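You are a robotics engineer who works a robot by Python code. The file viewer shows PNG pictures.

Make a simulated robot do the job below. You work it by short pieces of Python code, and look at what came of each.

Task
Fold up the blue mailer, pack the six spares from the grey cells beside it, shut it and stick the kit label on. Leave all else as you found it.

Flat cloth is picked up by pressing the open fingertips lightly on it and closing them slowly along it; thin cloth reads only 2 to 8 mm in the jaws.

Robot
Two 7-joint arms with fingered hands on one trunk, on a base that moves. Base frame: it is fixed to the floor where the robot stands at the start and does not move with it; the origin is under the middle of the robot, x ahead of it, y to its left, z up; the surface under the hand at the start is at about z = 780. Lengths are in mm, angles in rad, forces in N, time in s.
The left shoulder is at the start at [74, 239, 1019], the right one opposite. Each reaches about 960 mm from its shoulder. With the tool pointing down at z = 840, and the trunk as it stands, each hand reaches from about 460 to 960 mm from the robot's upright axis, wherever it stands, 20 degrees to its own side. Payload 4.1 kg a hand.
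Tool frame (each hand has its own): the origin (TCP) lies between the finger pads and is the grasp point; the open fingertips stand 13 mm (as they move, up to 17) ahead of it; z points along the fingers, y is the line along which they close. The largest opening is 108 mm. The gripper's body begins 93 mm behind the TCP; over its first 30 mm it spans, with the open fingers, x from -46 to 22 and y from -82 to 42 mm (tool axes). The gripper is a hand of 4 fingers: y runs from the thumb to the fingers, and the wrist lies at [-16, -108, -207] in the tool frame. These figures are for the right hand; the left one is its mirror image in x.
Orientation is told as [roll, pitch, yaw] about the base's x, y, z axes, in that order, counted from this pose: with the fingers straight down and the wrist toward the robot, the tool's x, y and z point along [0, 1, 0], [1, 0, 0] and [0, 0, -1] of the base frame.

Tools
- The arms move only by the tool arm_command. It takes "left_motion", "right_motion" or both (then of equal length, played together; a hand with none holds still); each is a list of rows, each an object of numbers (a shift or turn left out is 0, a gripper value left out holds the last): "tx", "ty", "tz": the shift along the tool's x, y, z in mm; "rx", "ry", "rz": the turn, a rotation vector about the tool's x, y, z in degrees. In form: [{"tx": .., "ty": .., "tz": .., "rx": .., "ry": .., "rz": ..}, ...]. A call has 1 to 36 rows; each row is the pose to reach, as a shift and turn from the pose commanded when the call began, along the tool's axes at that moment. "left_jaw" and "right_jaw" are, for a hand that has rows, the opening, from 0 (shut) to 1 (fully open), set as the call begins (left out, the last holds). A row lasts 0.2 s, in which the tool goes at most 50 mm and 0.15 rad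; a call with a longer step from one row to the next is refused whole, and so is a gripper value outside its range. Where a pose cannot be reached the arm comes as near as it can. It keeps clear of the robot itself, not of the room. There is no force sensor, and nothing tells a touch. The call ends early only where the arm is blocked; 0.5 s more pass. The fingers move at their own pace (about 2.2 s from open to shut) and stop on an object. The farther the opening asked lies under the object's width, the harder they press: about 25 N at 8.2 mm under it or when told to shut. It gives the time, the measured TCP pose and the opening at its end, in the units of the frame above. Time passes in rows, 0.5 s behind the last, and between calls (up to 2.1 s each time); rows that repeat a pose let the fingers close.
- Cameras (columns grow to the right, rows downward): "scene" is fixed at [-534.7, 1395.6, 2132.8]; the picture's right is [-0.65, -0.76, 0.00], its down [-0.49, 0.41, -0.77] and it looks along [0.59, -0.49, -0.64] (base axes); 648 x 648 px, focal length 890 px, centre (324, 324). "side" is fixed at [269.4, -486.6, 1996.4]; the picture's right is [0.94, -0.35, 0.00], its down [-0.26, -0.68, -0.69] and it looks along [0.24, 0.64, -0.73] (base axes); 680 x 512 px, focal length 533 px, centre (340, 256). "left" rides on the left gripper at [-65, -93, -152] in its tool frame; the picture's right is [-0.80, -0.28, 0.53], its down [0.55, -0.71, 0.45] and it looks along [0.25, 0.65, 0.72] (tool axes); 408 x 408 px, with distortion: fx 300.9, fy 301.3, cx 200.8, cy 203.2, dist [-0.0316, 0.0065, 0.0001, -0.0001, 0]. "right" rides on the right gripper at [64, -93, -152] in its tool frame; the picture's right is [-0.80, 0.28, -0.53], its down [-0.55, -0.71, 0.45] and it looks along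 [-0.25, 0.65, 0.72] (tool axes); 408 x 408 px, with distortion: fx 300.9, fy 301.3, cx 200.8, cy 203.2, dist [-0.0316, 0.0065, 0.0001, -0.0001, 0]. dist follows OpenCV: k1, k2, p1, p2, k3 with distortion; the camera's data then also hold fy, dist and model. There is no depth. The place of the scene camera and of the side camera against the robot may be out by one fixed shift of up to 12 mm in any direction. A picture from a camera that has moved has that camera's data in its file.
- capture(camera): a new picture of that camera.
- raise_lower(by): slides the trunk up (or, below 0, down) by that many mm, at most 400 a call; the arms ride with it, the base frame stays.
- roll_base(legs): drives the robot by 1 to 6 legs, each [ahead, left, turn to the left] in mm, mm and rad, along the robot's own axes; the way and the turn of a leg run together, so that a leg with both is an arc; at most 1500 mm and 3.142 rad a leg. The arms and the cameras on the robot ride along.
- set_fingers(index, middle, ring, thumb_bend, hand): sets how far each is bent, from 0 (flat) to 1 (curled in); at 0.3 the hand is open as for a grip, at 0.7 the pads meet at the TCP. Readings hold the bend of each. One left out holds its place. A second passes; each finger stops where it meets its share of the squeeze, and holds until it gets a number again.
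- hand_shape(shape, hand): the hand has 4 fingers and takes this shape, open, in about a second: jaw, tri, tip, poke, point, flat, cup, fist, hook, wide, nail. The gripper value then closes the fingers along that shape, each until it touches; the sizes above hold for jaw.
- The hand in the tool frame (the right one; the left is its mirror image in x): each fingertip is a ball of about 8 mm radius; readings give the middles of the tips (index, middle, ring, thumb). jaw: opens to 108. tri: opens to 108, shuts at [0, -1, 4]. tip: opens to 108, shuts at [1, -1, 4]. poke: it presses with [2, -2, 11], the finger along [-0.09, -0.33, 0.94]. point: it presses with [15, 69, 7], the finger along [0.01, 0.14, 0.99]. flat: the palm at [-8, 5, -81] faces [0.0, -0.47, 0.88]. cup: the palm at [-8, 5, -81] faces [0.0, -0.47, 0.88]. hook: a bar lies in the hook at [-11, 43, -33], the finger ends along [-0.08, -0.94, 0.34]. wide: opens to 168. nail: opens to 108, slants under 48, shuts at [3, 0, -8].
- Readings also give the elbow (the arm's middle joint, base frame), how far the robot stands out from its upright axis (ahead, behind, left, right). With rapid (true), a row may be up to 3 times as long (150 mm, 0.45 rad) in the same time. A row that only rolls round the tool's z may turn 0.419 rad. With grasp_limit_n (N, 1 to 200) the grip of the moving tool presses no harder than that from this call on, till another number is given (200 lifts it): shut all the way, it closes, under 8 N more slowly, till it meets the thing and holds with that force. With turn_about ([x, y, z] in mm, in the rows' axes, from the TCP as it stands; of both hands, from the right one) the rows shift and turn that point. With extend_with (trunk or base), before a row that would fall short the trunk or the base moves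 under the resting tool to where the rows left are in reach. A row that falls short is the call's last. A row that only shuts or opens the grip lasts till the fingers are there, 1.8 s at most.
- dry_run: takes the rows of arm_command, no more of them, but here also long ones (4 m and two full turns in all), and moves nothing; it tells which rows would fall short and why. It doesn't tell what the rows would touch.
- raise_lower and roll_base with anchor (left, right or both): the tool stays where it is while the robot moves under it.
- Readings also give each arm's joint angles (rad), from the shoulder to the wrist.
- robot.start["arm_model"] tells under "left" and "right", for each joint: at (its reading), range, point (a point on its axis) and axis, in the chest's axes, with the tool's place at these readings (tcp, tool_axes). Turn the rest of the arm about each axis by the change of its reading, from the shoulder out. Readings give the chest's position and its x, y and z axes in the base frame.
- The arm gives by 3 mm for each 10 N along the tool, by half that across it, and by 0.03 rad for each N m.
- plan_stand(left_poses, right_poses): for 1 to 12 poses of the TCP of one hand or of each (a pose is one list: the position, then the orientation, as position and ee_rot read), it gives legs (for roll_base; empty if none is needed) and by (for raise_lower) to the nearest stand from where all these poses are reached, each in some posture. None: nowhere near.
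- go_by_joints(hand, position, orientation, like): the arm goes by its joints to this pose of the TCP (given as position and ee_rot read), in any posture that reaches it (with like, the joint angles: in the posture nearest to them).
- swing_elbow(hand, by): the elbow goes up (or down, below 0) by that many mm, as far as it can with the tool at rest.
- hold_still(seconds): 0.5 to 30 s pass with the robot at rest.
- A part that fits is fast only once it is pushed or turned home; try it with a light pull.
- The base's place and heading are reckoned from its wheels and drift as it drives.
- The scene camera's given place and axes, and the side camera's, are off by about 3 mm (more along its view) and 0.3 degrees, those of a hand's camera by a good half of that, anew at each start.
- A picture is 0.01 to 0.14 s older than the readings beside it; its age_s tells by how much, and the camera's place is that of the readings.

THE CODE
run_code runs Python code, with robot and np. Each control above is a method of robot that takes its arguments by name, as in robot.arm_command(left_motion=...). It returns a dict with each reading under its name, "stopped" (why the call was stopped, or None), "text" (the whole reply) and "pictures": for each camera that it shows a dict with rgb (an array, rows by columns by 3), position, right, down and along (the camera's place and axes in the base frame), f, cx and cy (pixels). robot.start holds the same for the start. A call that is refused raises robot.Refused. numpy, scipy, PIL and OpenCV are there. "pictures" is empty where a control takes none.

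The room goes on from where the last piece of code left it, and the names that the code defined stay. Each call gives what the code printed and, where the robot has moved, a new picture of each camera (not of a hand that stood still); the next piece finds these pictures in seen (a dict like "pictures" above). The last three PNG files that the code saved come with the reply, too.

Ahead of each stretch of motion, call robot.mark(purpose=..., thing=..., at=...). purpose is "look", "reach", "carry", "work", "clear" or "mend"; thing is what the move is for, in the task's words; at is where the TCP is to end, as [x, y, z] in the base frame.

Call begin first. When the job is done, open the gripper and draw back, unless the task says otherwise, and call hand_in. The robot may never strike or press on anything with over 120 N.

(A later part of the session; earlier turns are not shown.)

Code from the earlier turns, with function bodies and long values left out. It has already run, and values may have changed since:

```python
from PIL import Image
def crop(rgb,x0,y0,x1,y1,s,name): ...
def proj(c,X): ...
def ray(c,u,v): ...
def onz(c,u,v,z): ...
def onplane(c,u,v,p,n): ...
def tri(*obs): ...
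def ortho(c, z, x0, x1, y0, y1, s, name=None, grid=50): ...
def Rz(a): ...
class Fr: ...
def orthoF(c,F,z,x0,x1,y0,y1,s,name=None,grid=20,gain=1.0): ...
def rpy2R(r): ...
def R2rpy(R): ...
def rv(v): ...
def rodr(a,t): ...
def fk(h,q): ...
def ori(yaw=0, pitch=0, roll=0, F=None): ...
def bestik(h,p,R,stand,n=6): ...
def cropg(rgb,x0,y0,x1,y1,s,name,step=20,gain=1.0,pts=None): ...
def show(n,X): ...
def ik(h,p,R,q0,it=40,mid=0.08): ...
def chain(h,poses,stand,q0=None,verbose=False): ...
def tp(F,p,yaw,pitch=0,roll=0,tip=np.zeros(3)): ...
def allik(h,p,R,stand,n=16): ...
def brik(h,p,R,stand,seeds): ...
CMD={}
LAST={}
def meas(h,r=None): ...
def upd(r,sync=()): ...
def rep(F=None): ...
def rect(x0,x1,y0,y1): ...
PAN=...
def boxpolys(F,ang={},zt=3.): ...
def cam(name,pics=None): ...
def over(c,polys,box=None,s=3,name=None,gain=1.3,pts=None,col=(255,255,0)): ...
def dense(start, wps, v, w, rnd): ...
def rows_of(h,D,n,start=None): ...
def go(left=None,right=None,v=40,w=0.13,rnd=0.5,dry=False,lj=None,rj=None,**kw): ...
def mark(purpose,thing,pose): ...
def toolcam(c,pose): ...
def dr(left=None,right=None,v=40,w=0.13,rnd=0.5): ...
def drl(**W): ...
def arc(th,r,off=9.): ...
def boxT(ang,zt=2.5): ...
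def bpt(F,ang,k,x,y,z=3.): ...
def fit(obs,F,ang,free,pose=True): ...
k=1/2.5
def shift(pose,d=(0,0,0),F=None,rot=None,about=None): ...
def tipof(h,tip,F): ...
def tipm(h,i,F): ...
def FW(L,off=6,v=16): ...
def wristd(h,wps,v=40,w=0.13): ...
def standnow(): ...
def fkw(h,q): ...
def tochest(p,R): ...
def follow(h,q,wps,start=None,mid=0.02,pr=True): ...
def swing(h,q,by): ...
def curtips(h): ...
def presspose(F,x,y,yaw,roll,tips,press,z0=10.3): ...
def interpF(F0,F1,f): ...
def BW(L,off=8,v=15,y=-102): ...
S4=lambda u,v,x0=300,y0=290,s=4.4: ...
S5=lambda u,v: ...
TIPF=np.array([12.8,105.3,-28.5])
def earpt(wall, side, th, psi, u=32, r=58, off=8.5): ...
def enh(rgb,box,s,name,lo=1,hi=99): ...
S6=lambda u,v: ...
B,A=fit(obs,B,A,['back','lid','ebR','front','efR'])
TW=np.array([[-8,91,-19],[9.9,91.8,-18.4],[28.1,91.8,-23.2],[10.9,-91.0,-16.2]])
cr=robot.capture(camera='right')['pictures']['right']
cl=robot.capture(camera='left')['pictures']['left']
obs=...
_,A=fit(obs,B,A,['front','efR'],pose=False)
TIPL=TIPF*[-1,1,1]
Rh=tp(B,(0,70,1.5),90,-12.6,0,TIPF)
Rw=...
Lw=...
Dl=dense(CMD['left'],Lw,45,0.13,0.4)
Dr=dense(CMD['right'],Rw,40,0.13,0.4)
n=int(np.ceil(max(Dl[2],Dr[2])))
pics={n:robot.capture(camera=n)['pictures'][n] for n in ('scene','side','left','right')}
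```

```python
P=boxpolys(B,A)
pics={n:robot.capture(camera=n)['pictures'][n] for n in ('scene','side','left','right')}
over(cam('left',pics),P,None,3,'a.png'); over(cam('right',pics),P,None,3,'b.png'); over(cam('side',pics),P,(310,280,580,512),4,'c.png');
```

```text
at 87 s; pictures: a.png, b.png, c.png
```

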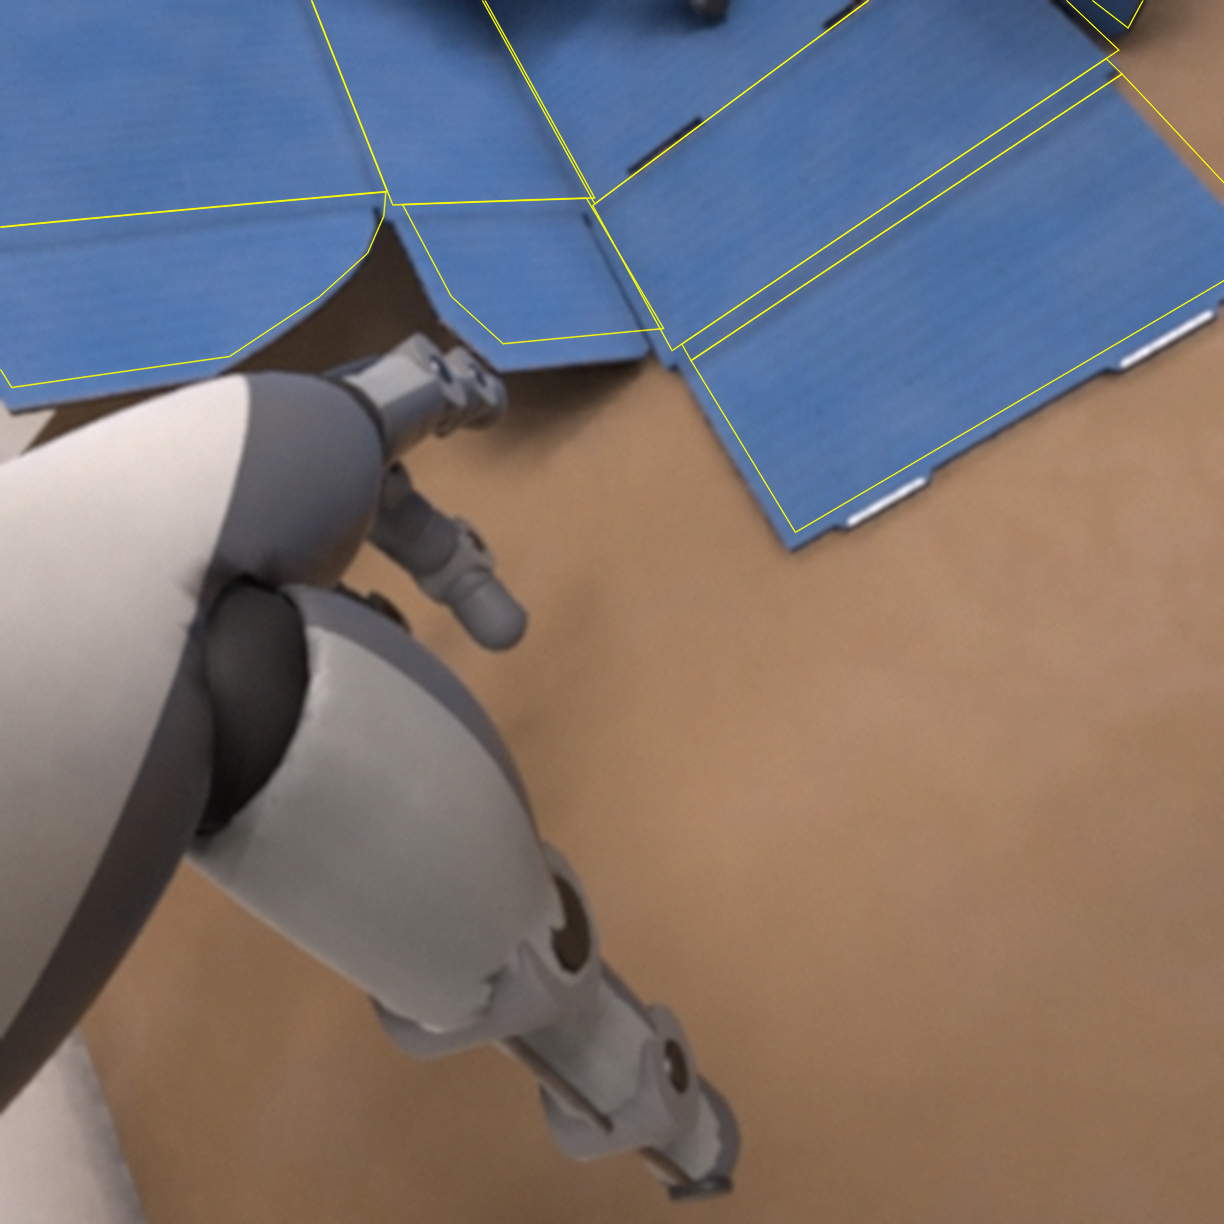

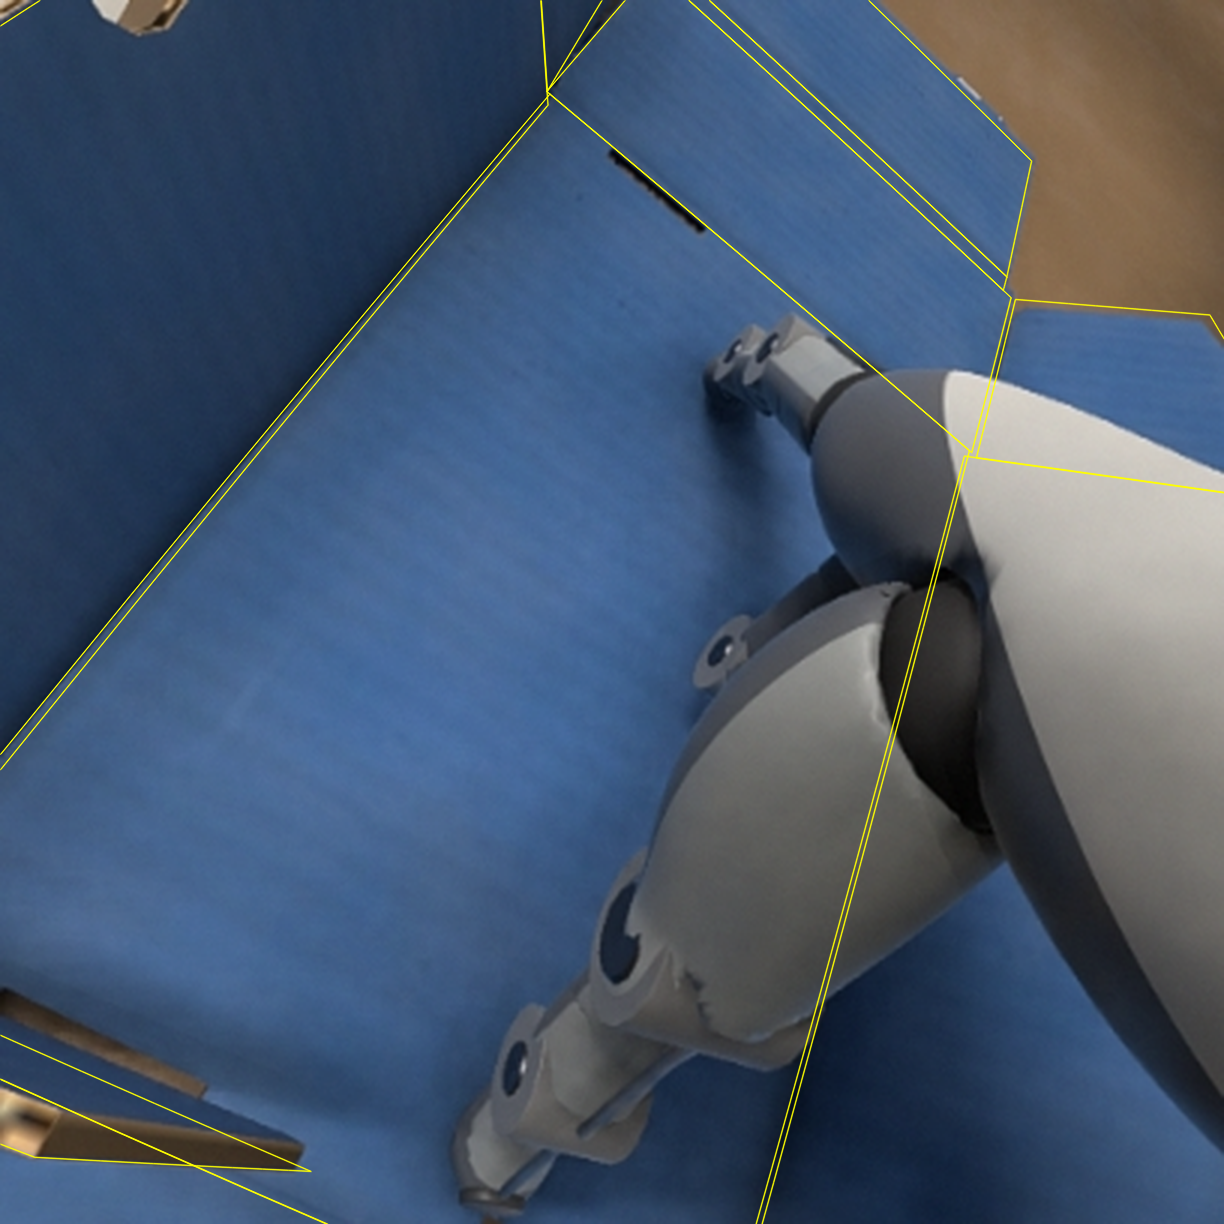

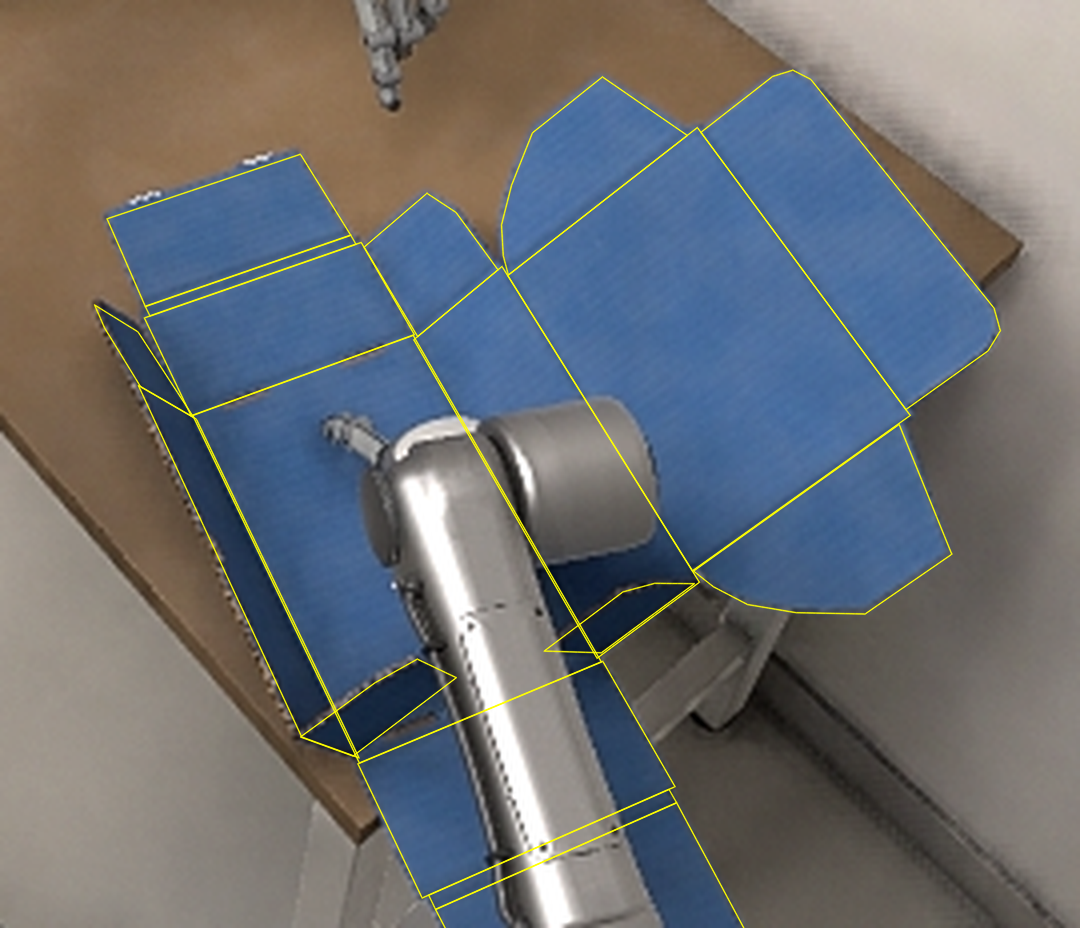

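```python
cs=cam('side',pics)
tl=B.w(tipm('left',0,B)); print(proj(cs,tl), proj(cs,CMD['left'][0]+CMD['left'][1]@TIPL))
cl=cam('left',pics); print({k:v for k,v in cl.items() if k!='rgb'})
print(toolcam(cl,meas('left'))['position'],toolcam(cl,CMD['left'])['position'])
print(toolcam(cl,meas('left'))['along'],toolcam(cl,CMD['left'])['along'])
obs=[(cl,'inL',(73.5,281),(791/3,548/3)),(cl,'outL',(80,198),(672/3,368/3)),(cl,'floor',(58,114),(629/3,172/3)),(cl,'floor',(26,114),(701/3,121/3)),(cl,'ebL',(141,191.5),(500/3,371/3)),(cl,'flL',(282,178.5),(8/3,410/3))]
G,a=fit(obs,B,A,[])
over(cs,None,(380,270,440,330),12,'a.png',pts=[tl]);
```

```text
[407.94627933 305.1914812 ] [409.26512375 305.09048142]
{'position': array([ 686.5,  423.1, 1041. ]), 'right': array([-0.8305,  0.337 , -0.4437]), 'down': array([ 0.4736,  0.8463, -0.2437]), 'along': array([ 0.2934, -0.4126, -0.8624]), 'f': 300.9, 'cx': 200.8, 'cy': 203.2, 'fy': 301.3, 'dist': array([-0.0316,  0.0065,  0.0001, -0.0001,  0.    ]), 'model': 'radial', 'age_s': 0.036}
[ -63.0494315   -93.04160852 -151.24463056] [ -66.4496228   -93.02643075 -152.39081989]
[0.251749   0.64787492 0.71898304] [0.25409828 0.64618444 0.71967758]
Fr(645.0,31.1,1.76,780.0) {'front': 58.7, 'efL': -7.0, 'efR': 93.9, 'back': 42.4, 'flR': -18.0, 'lid': -3.4, 'ebR': 86.0, 'flL': 0.0, 'ebL': 2.3, 'tuck': 0.0} res [1.1, 0.6, -1.0, -0.6, 0.4, 1.1, 0.3, 0.0, -0.2, -3.1, -1.0, 0.2]
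at 87 s; pictures: a.png
```

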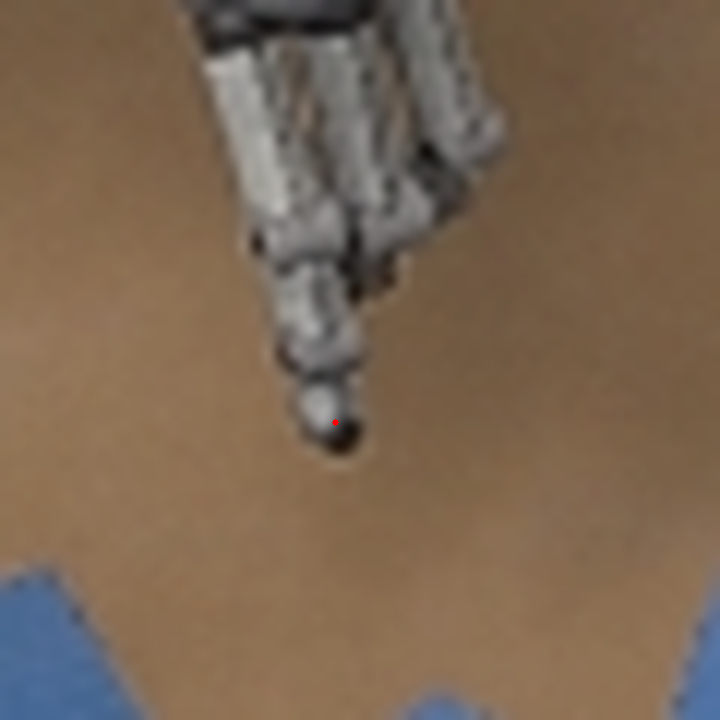

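```python
th=42.4
pts=[((123,215,22),40),((121,177,15),25)]
for psi,u,t in [(20,40,46),(45,32,47),(70,27,46),(95,24,43),(120,20,41),(145,16,39),(162,14,38),(173,13,38)]:
    pts.append((earpt(1,1,t,psi,u,59),24))
back=[(earpt(1,1,40,140,22,62,10),35),(earpt(1,1,42,100,28,66,14),35),(np.array([40,165,70.]),40)]
Lw=[(*tp(B,p,-88,-15,0,TIPL),v) for p,v in pts+back]
for p,v in pts+back: print(np.round(p,1))
thumb=CMD['right'][0]+CMD['right'][1]@np.array([-6.3,-60.5,2.3])
Rp=shift(CMD['right'],(0,0,-3),B,rot=(-0.8,0,0),about=thumb)
print(tipof('right',TIPF,B), B.l(Rp[0]+Rp[1]@TIPF))
print(wristd('left',Lw)); print(dr(Lw,None,rnd=0.3))
```

```text
[123 215  22]
[121 177  15]
[ 98.  174.8  38.5]
[ 74.7 164.2  49.1]
[ 60.  144.7  57.2]
[ 56.  119.8  61.2]
[57.8 94.4 56.2]
[65.8 73.  43.1]
[73.8 63.  30.7]
[79.6 59.  21.6]
[65.3 75.4 51.8]
[ 54.7 118.8  70.1]
[ 40. 165.  70.]
[6.94757408e-14 7.00000000e+01 1.50000000e+00] [ 1.02979429e-13  6.98982651e+01 -3.85239219e+00]
[663, 667, 673, 671, 661, 642, 620, 601, 588, 584, 587, 597, 604, 593, 584, 578, 575, 575]
n=17 every row is in reach
at 87 s; pictures: scene, side
```

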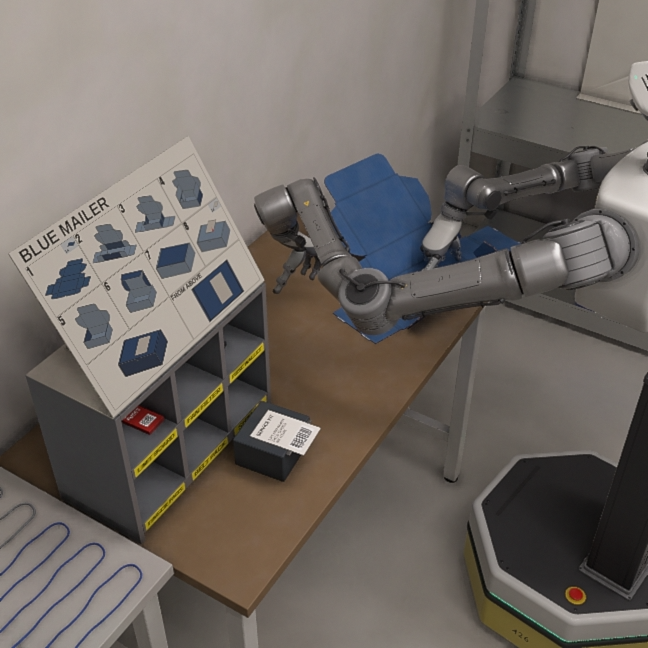

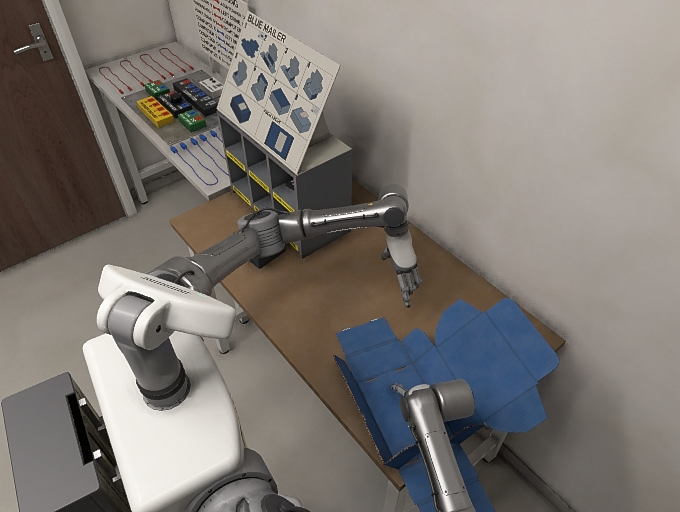

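```python
def dwell(pose,rows): return (pose[0]+np.array([0,0,1e-3]),pose[1],1e-3/rows)
Lf=Lw[:len(pts)]
mark('work','left back ear of the blue mailer',Lf[-1])
r=go(Lf,[(*Rp,2.),dwell(Rp,10)],rnd=0.3)
rep(B)
```

```text
t 91.1 stopped None base [115.5, -34.8, 0.173] chest z 1193.6
left tcp [ 86.6 168.4  20.1] err [-2.  -0.  -1.2] [-0.  -0.1 -0.3] gap 157.5 bend [0.0, 1.0, 1.0, 0.31] 
   tips [[83.3, 55.6, 21.4], [96.8, 159.8, 82.4], [114.2, 162.4, 88.7], [92.6, 228.3, 34.2]] 
   q [0.843, 0.567, -0.782, 1.58, 1.264, -1.485, -0.77]
right tcp [ 13.7 -37.1  -1.4] err [0.9 2.  5.8] [1.9 0.1 0.3] gap 159.6 bend [0.0, 1.0, 1.0, 0.29] 
   tips [[-0.3, 74.8, 8.0], [24.3, -31.3, 60.8], [40.5, -33.4, 66.9], [21.8, -98.7, 9.8]] 
   q [0.757, 0.663, -1.014, 1.96, 1.07, -1.248, -0.175]
at 91 s; pictures: scene, left, side
```

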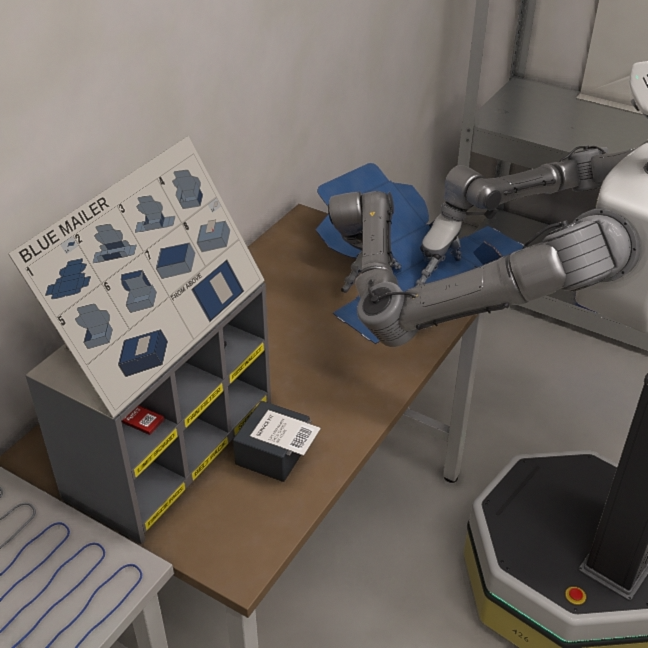

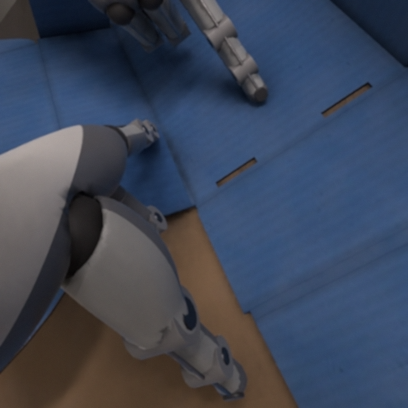

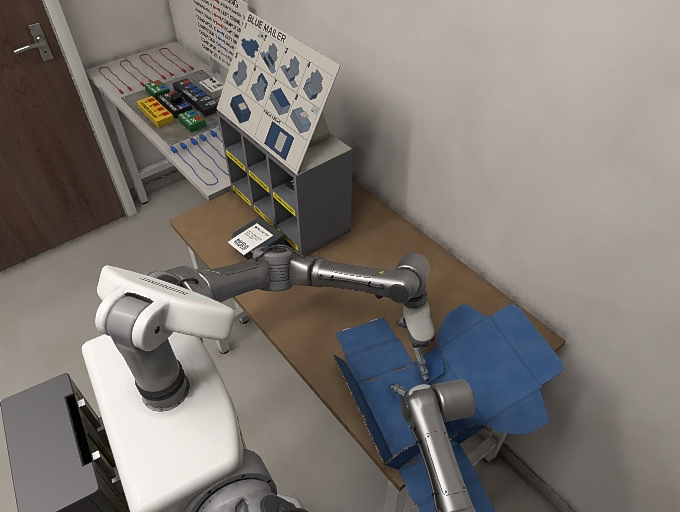

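```python
print(LAST['r']['left_fingertips'])
go1=back[:2]+[(np.array([30,175,72.]),42),(np.array([-70,216,55.]),42),(np.array([-124,214,26.]),35),(np.array([-122,176,20.]),25)]
f2=[]
for psi,u,t in [(15,36,61),(45,31,62),(70,27,61),(95,24,59),(120,20,57),(145,16,55),(162,14,54),(174,13,54)]:
    f2.append((earpt(-1,1,t,psi,u,59),24))
for p,v in go1+f2: print(np.round(p,1))
L1=[(*tp(B,p,-88,-15,0,TIPL),v) for p,v in go1]
L2=[(*tp(B,p,-90,-15,0,TIPL),v) for p,v in f2]
print(wristd('left',L1+L2)); print(dr(L1+L2,None,rnd=0.3))
```

```text
[[-6.6, 108.5, -30.3], [10.0, -7.5, -62.5], [27.4, -11.1, -68.0], [7.7, -61.3, 1.8]]
[65.3 75.4 51.8]
[ 54.7 118.8  70.1]
[ 30. 175.  72.]
[-70. 216.  55.]
[-124.  214.   26.]
[-122.  176.   20.]
[-90.3 175.7  36.2]
[-62.  164.2  45.4]
[-46.1 144.7  50.4]
[-40.3 119.8  52.5]
[-43.5  94.4  48.2]
[-54.8  73.   37.8]
[-65.9  63.   28.1]
[-74.8  58.7  20.4]
[610, 598, 586, 578, 567, 544, 516, 489, 467, 452, 448, 459, 475, 489, 497, 499, 496, 488, 479, 472, 471]
n=20 every row is in reach
at 91 s; pictures: scene, side
```

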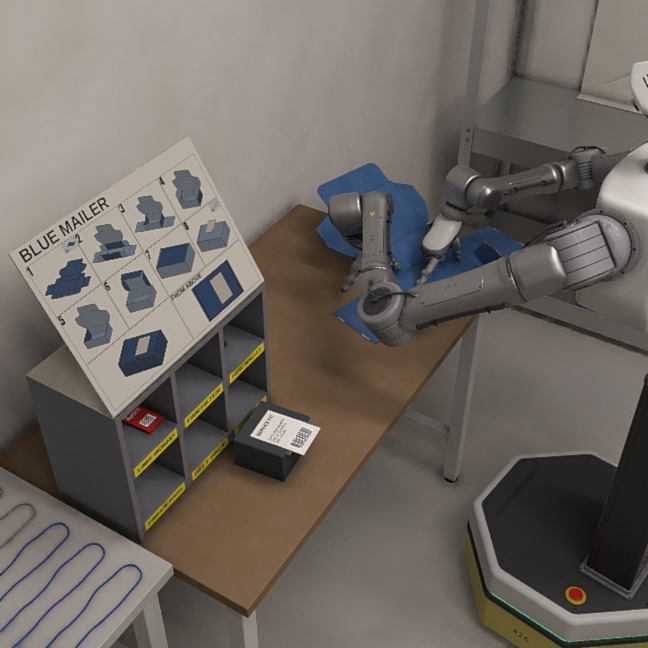

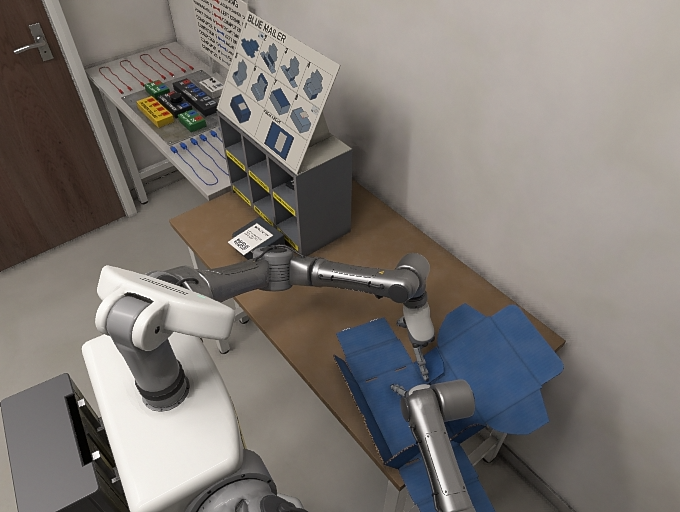

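```python
mark('reach','left front ear of the blue mailer',L1[-1])
r=go(L1,None,rnd=0.3)
print(LAST['r']['left_fingertips']); rep(B)
P=boxpolys(B,dict(A,ebL=90))
over(cam('left',r['pictures']) if 'left' in r['pictures'] else cam('left',robot.capture(camera='left')['pictures']),P,None,3,'a.png')
over(cam('side',robot.capture(camera='side')['pictures']),P,(310,280,580,512),4,'c.png');
```

```text
[[-12.9, 103.9, -25.8], [10.0, -7.5, -62.5], [27.4, -11.1, -68.0], [7.7, -61.3, 1.8]]
t 94.2 stopped None base [115.5, -34.8, 0.173] chest z 1193.0
left tcp [-112.9  283.    19.6] err [ 0.1 -2.4 -0.1] [ 0.   0.1 -0.1] gap 153.1 bend [0.0, 1.0, 1.0, 0.31] 
   tips [[-122.2, 175.6, 17.6], [-102.6, 274.4, 81.9], [-85.2, 277.1, 88.1], [-107.2, 342.9, 33.7]] 
   q [0.386, 1.005, -0.606, 2.218, 1.304, -1.44, -0.696]
right tcp [ 13.8 -36.9  -1.5] err [1.  2.2 5.7] [1.9 0.1 0.3] gap 159.8 bend [0.0, 1.0, 1.0, 0.28] 
   tips [[-0.2, 75.0, 7.9], [24.4, -31.1, 60.7], [40.7, -33.2, 66.8], [21.9, -98.5, 9.7]] 
   q [0.757, 0.663, -1.014, 1.958, 1.072, -1.246, -0.178]
at 94 s; pictures: scene, left, side, a.png, c.png
```

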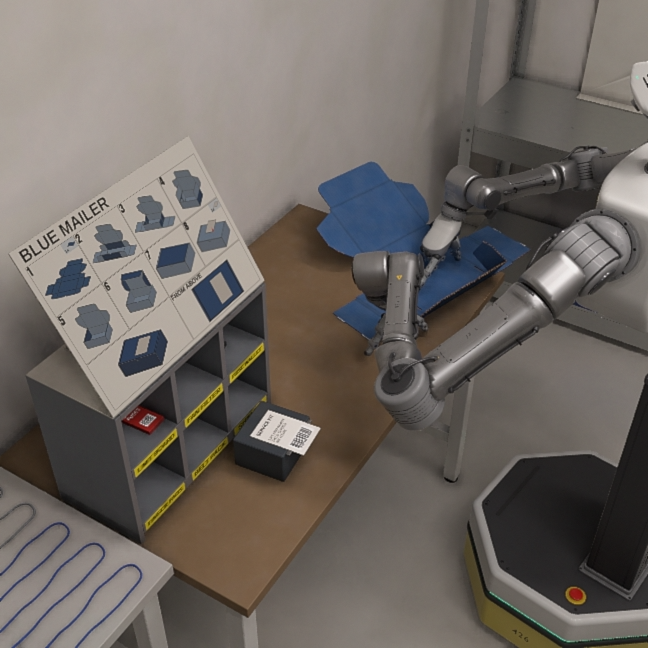

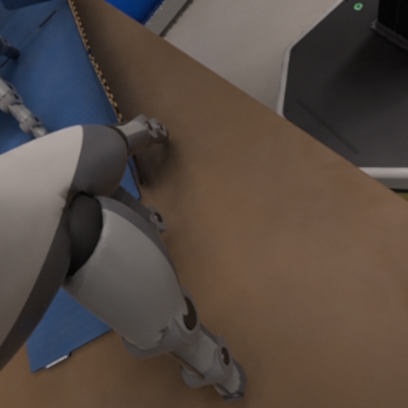

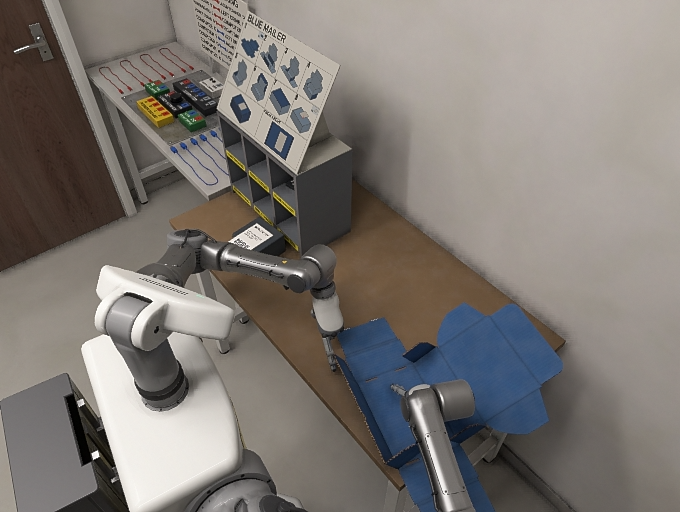

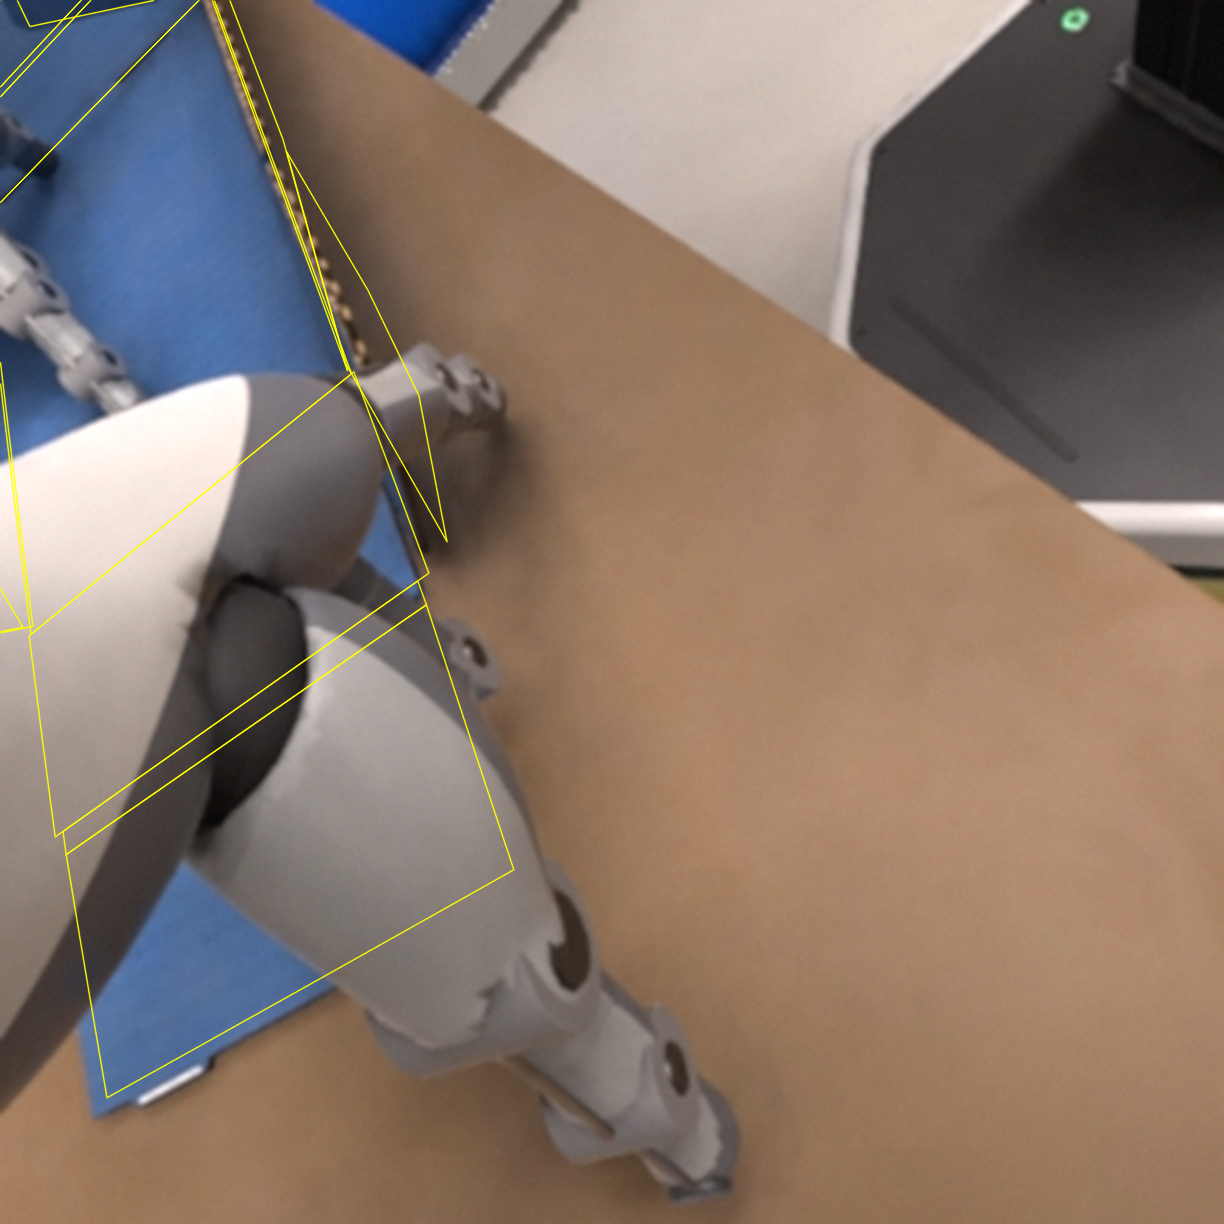

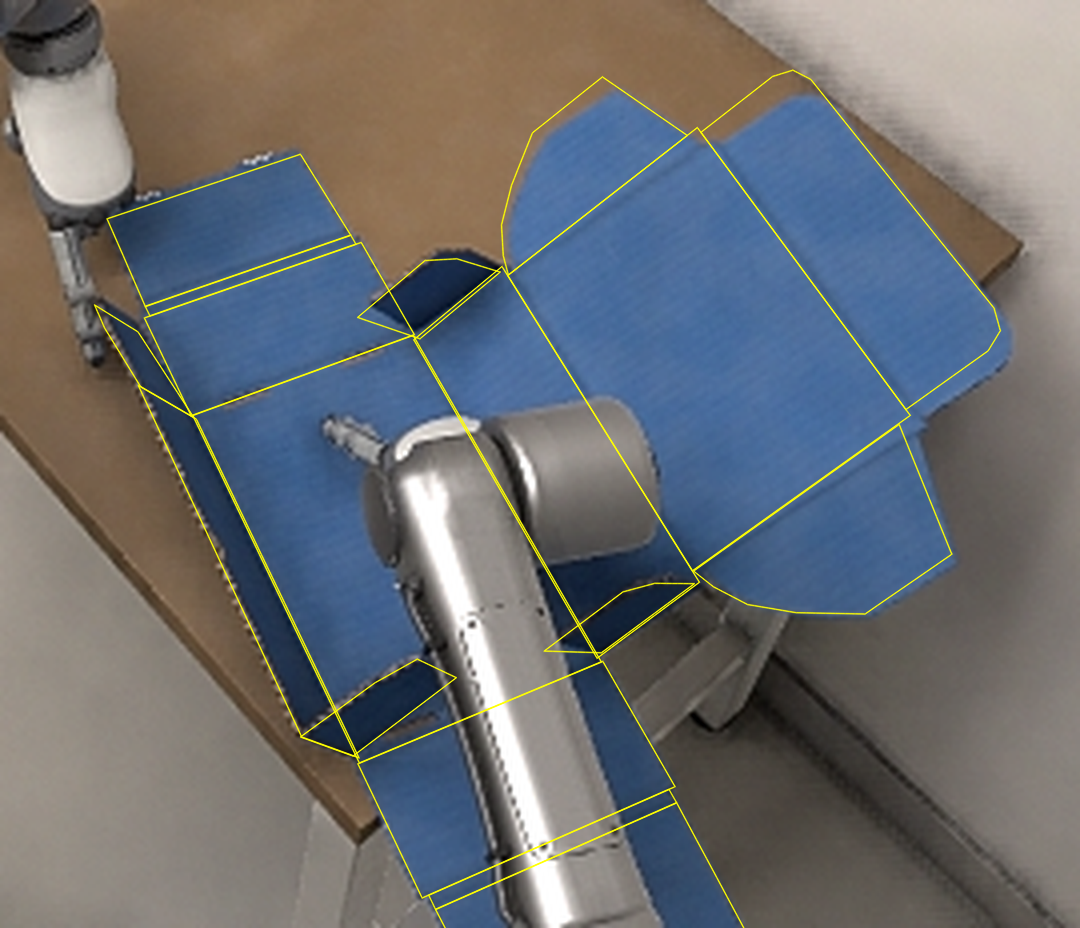

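```python
mark('work','left front ear of the blue mailer',L2[-1])
r=go(L2,None,rnd=0.3)
print(LAST['r']['left_fingertips']); rep(B)
P=boxpolys(B,dict(A,ebL=80,efL=174,front=54))
over(cam('left',robot.capture(camera='left')['pictures']),P,None,3,'a.png')
over(cam('right',robot.capture(camera='right')['pictures']),P,None,3,'b.png')
over(cam('side',robot.capture(camera='side')['pictures']),P,(310,280,580,512),4,'c.png');
```

```text
[[-10.8, 112.7, -37.4], [10.0, -7.5, -62.5], [27.4, -11.1, -68.0], [7.7, -61.3, 1.8]]
t 96.8 stopped None base [115.6, -34.8, 0.173] chest z 1193.9
left tcp [-63.9 167.4  18.4] err [-1.9 -0.4 -1.7] [-0.2  0.1  0.2] gap 163.4 bend [0.0, 1.0, 1.0, 0.31] 
   tips [[-74.4, 48.9, 25.7], [-53.8, 158.7, 80.7], [-36.4, 160.8, 86.9], [-56.4, 227.1, 32.3]] 
   q [0.583, 0.744, -0.777, 2.129, 1.185, -1.511, -0.529]
right tcp [ 13.9 -37.5  -1.8] err [1.1 1.6 5.4] [1.9 0.1 0.3] gap 160.1 bend [0.0, 1.0, 1.0, 0.28] 
   tips [[-0.1, 74.4, 7.6], [24.5, -31.7, 60.4], [40.7, -33.8, 66.5], [22.0, -99.1, 9.4]] 
   q [0.757, 0.663, -1.014, 1.96, 1.07, -1.248, -0.176]
at 97 s; pictures: scene, left, side, a.png, b.png, c.png
```

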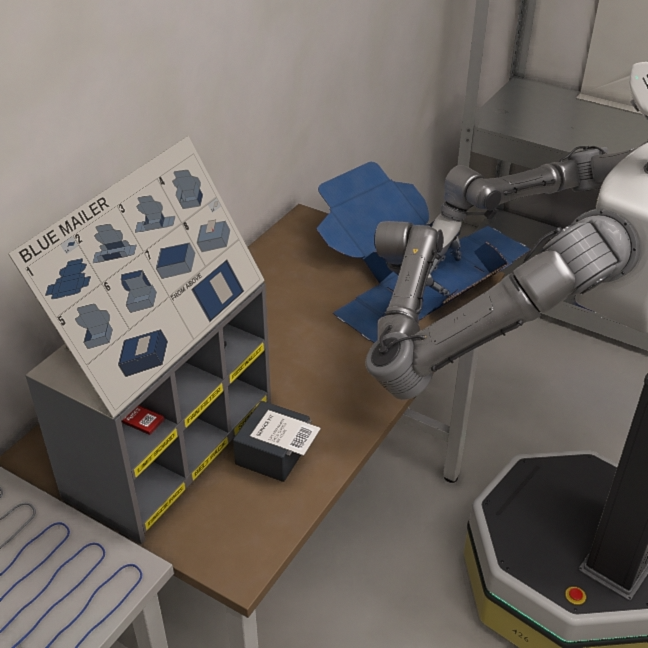

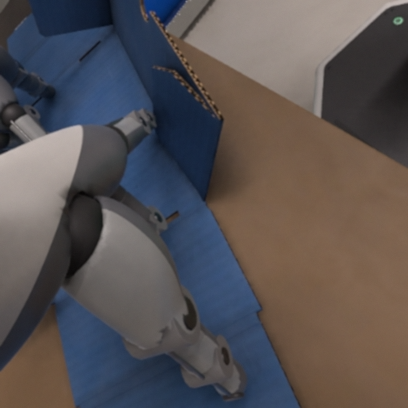

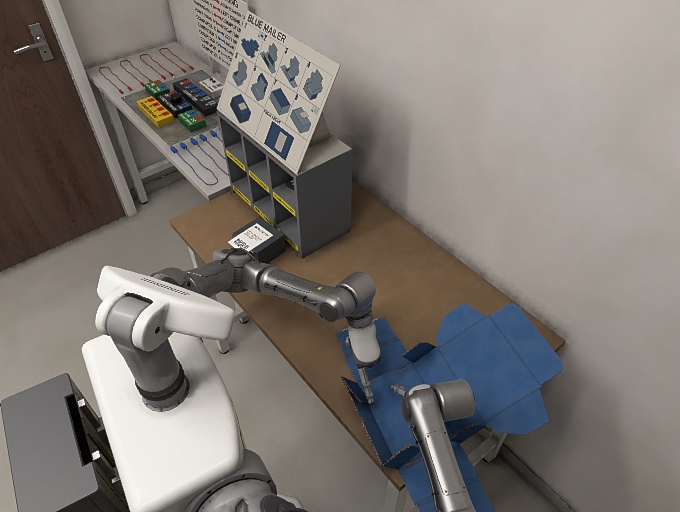

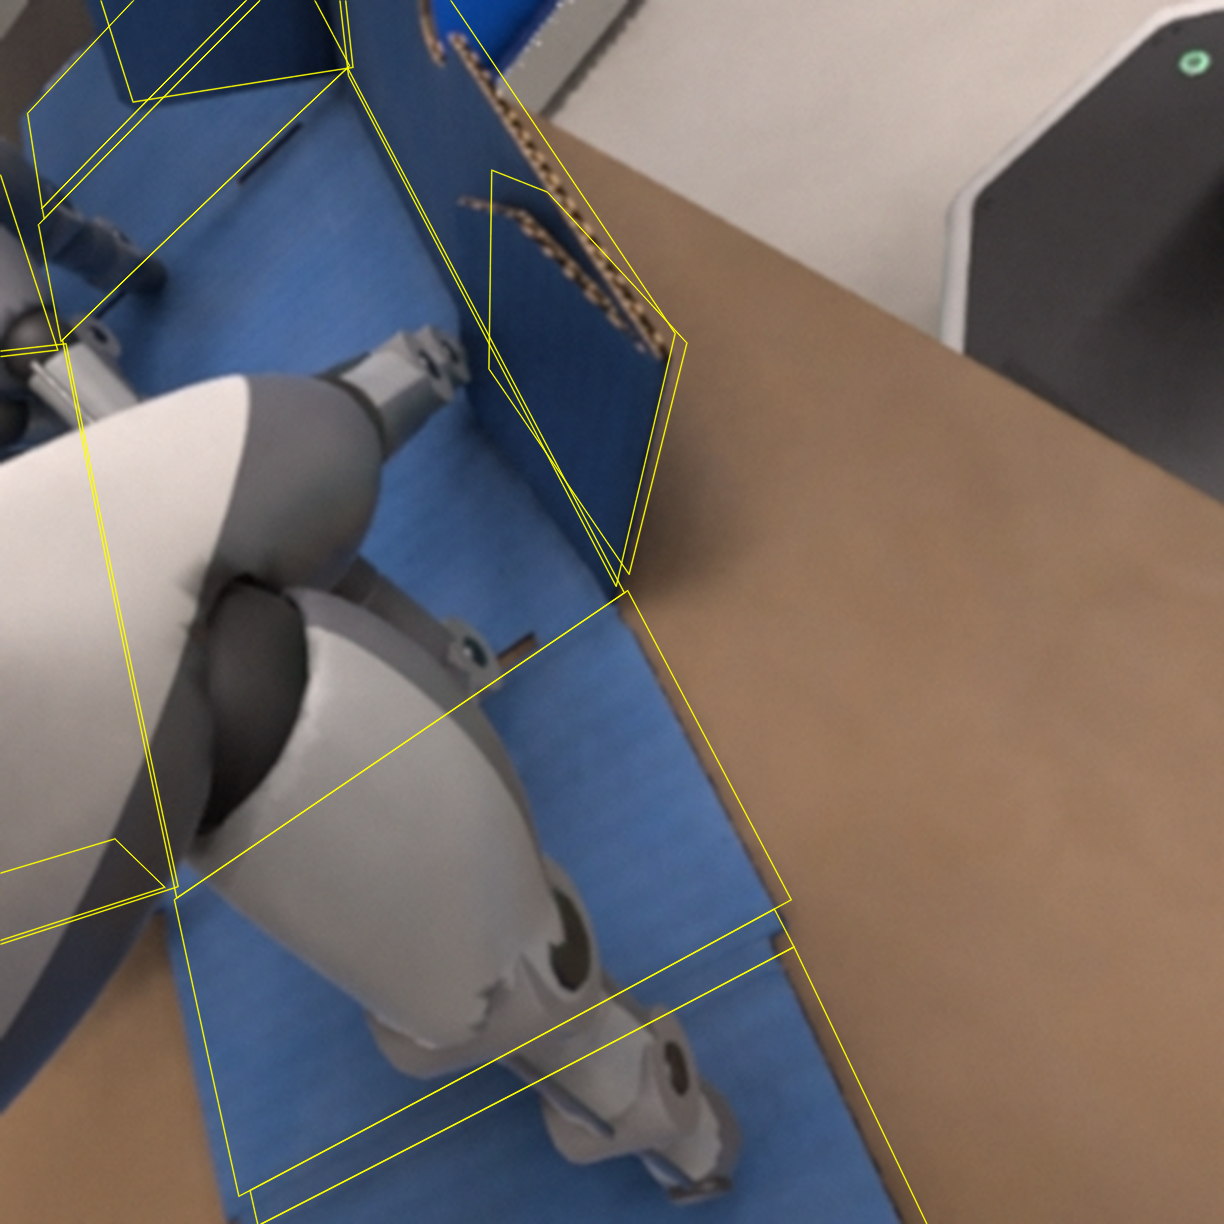

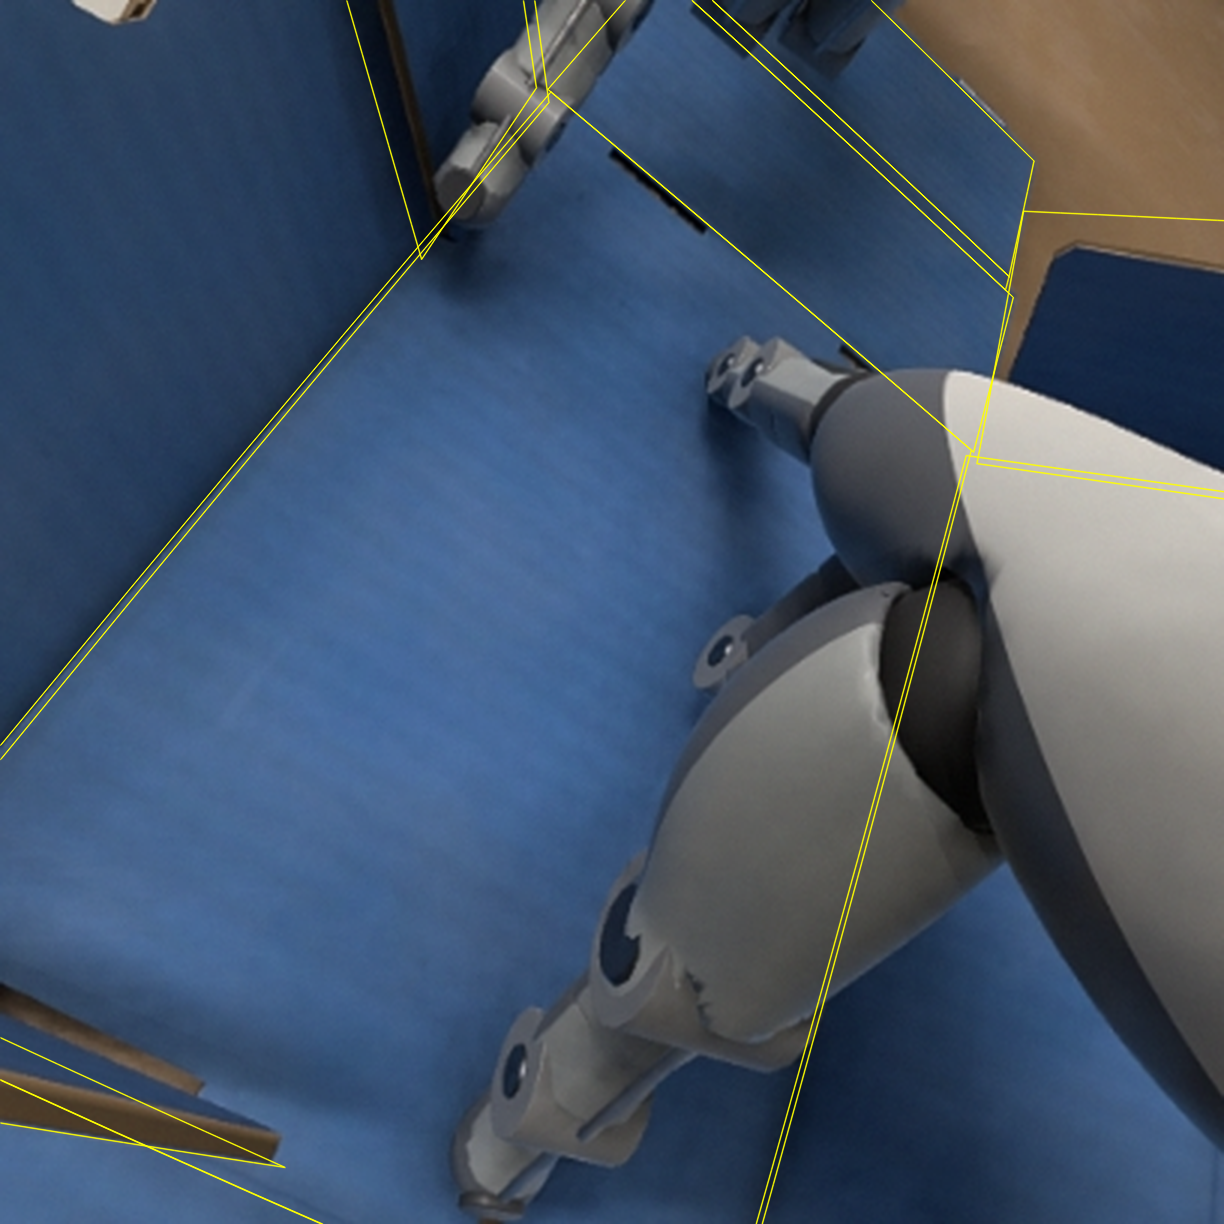

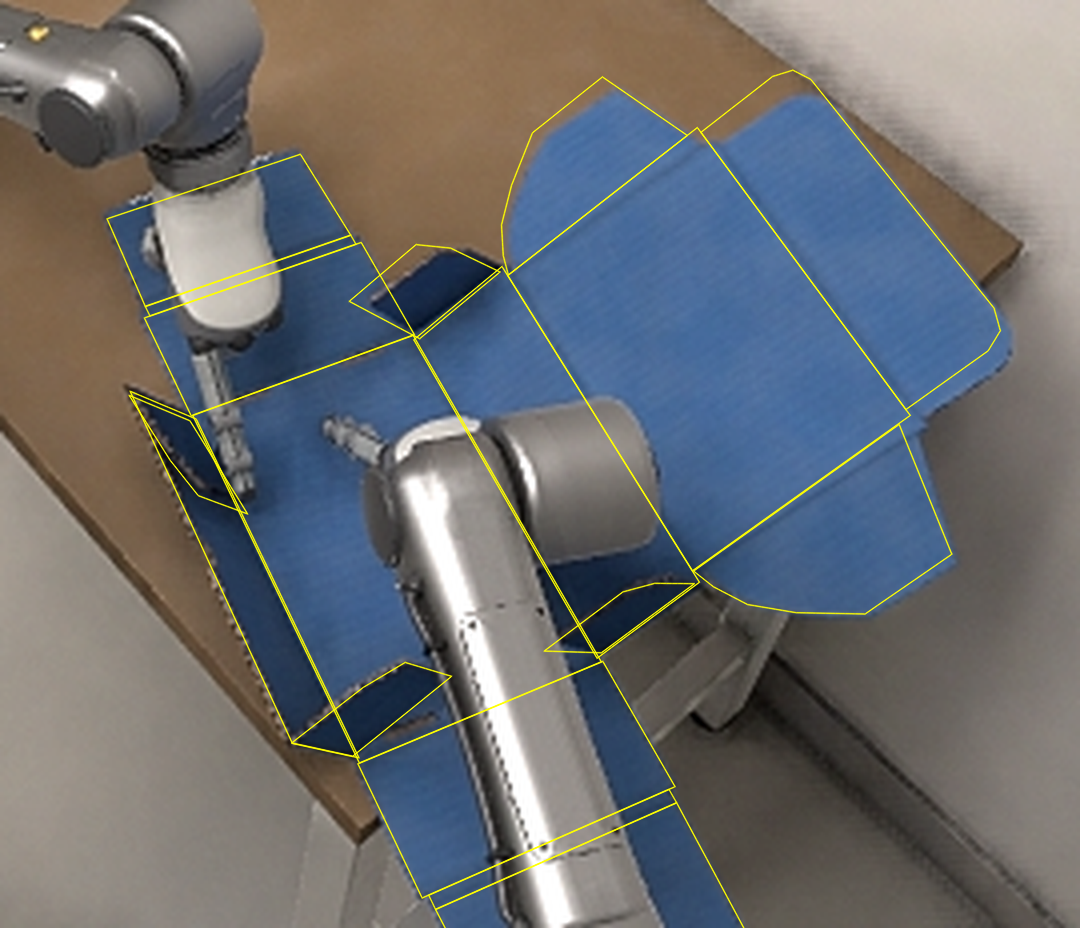

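```python
Lw=[(*tp(B,earpt(-1,1,55,150,22,62,10),-90,-15,0,TIPL),28),
    (*tp(B,earpt(-1,1,57,118,42,62,10),-90,-10,5,TIPL),28),
    (*tp(B,earpt(-1,1,58,100,66,58,12),-90,-2,13,TIPL),30),
    (*tp(B,(-78,130,112),-90,9,23,TIPL),30)]
print([B.l(p+R@TIPL).round(1) for p,R,_ in Lw], B.l(Lw[-1][0]+Lw[-1][1]@np.array([7.7,-61.3,1.8])))
print(wristd('left',Lw)); t=dr(Lw,None,rnd=0.3); print(t)
if 'every row is in reach' in t:
    mark('reach','top edges of the left ears of the blue mailer',Lw[-1])
    r=go(Lw,None,rnd=0.3)
    r=upd(robot.set_fingers(index=0,middle=0,ring=0,hand='left'))
    print(LAST['r']['left_fingertips']); rep(B)
```

```text
[array([-59.1,  67.8,  42.1]), array([-52. ,  96.2,  68.9]), array([-63.8, 118.2,  88.6]), array([-78., 130., 112.])] [-47.29049731 291.43875562  66.3014811 ]
[472, 475, 475, 468, 457, 446, 439, 436, 435]
n=8 every row is in reach
[[-13.3, 107.7, -29.8], [10.6, 21.1, -13.8], [28.7, 15.3, -20.1], [7.7, -61.3, 1.8]]
t 100.9 stopped None base [115.6, -34.8, 0.173] chest z 1192.8
left tcp [-55.8 229.2  72.6] err [-0.7 -1.4 -2. ] [ 0.2 -0.3  0.2] gap 156.9 bend [0.0, 0.71, 0.73, 0.31] 
   tips [[-79.5, 126.1, 111.0], [-51.5, 211.0, 92.5], [-37.4, 218.7, 104.4], [-48.2, 290.0, 64.6]] 
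   q [0.22, 0.939, -0.346, 2.251, 1.429, -1.084, -1.03]
right tcp [ 13.8 -37.1  -2. ] err [1.  2.  5.2] [1.8 0.1 0.3] gap 161.0 bend [0.0, 1.0, 1.0, 0.28] 
   tips [[0.5, 74.9, 7.2], [24.4, -31.2, 60.2], [40.6, -33.3, 66.3], [21.9, -98.7, 9.3]] 
   q [0.759, 0.661, -1.016, 1.958, 1.072, -1.25, -0.176]
at 101 s; pictures: scene, left, side
```

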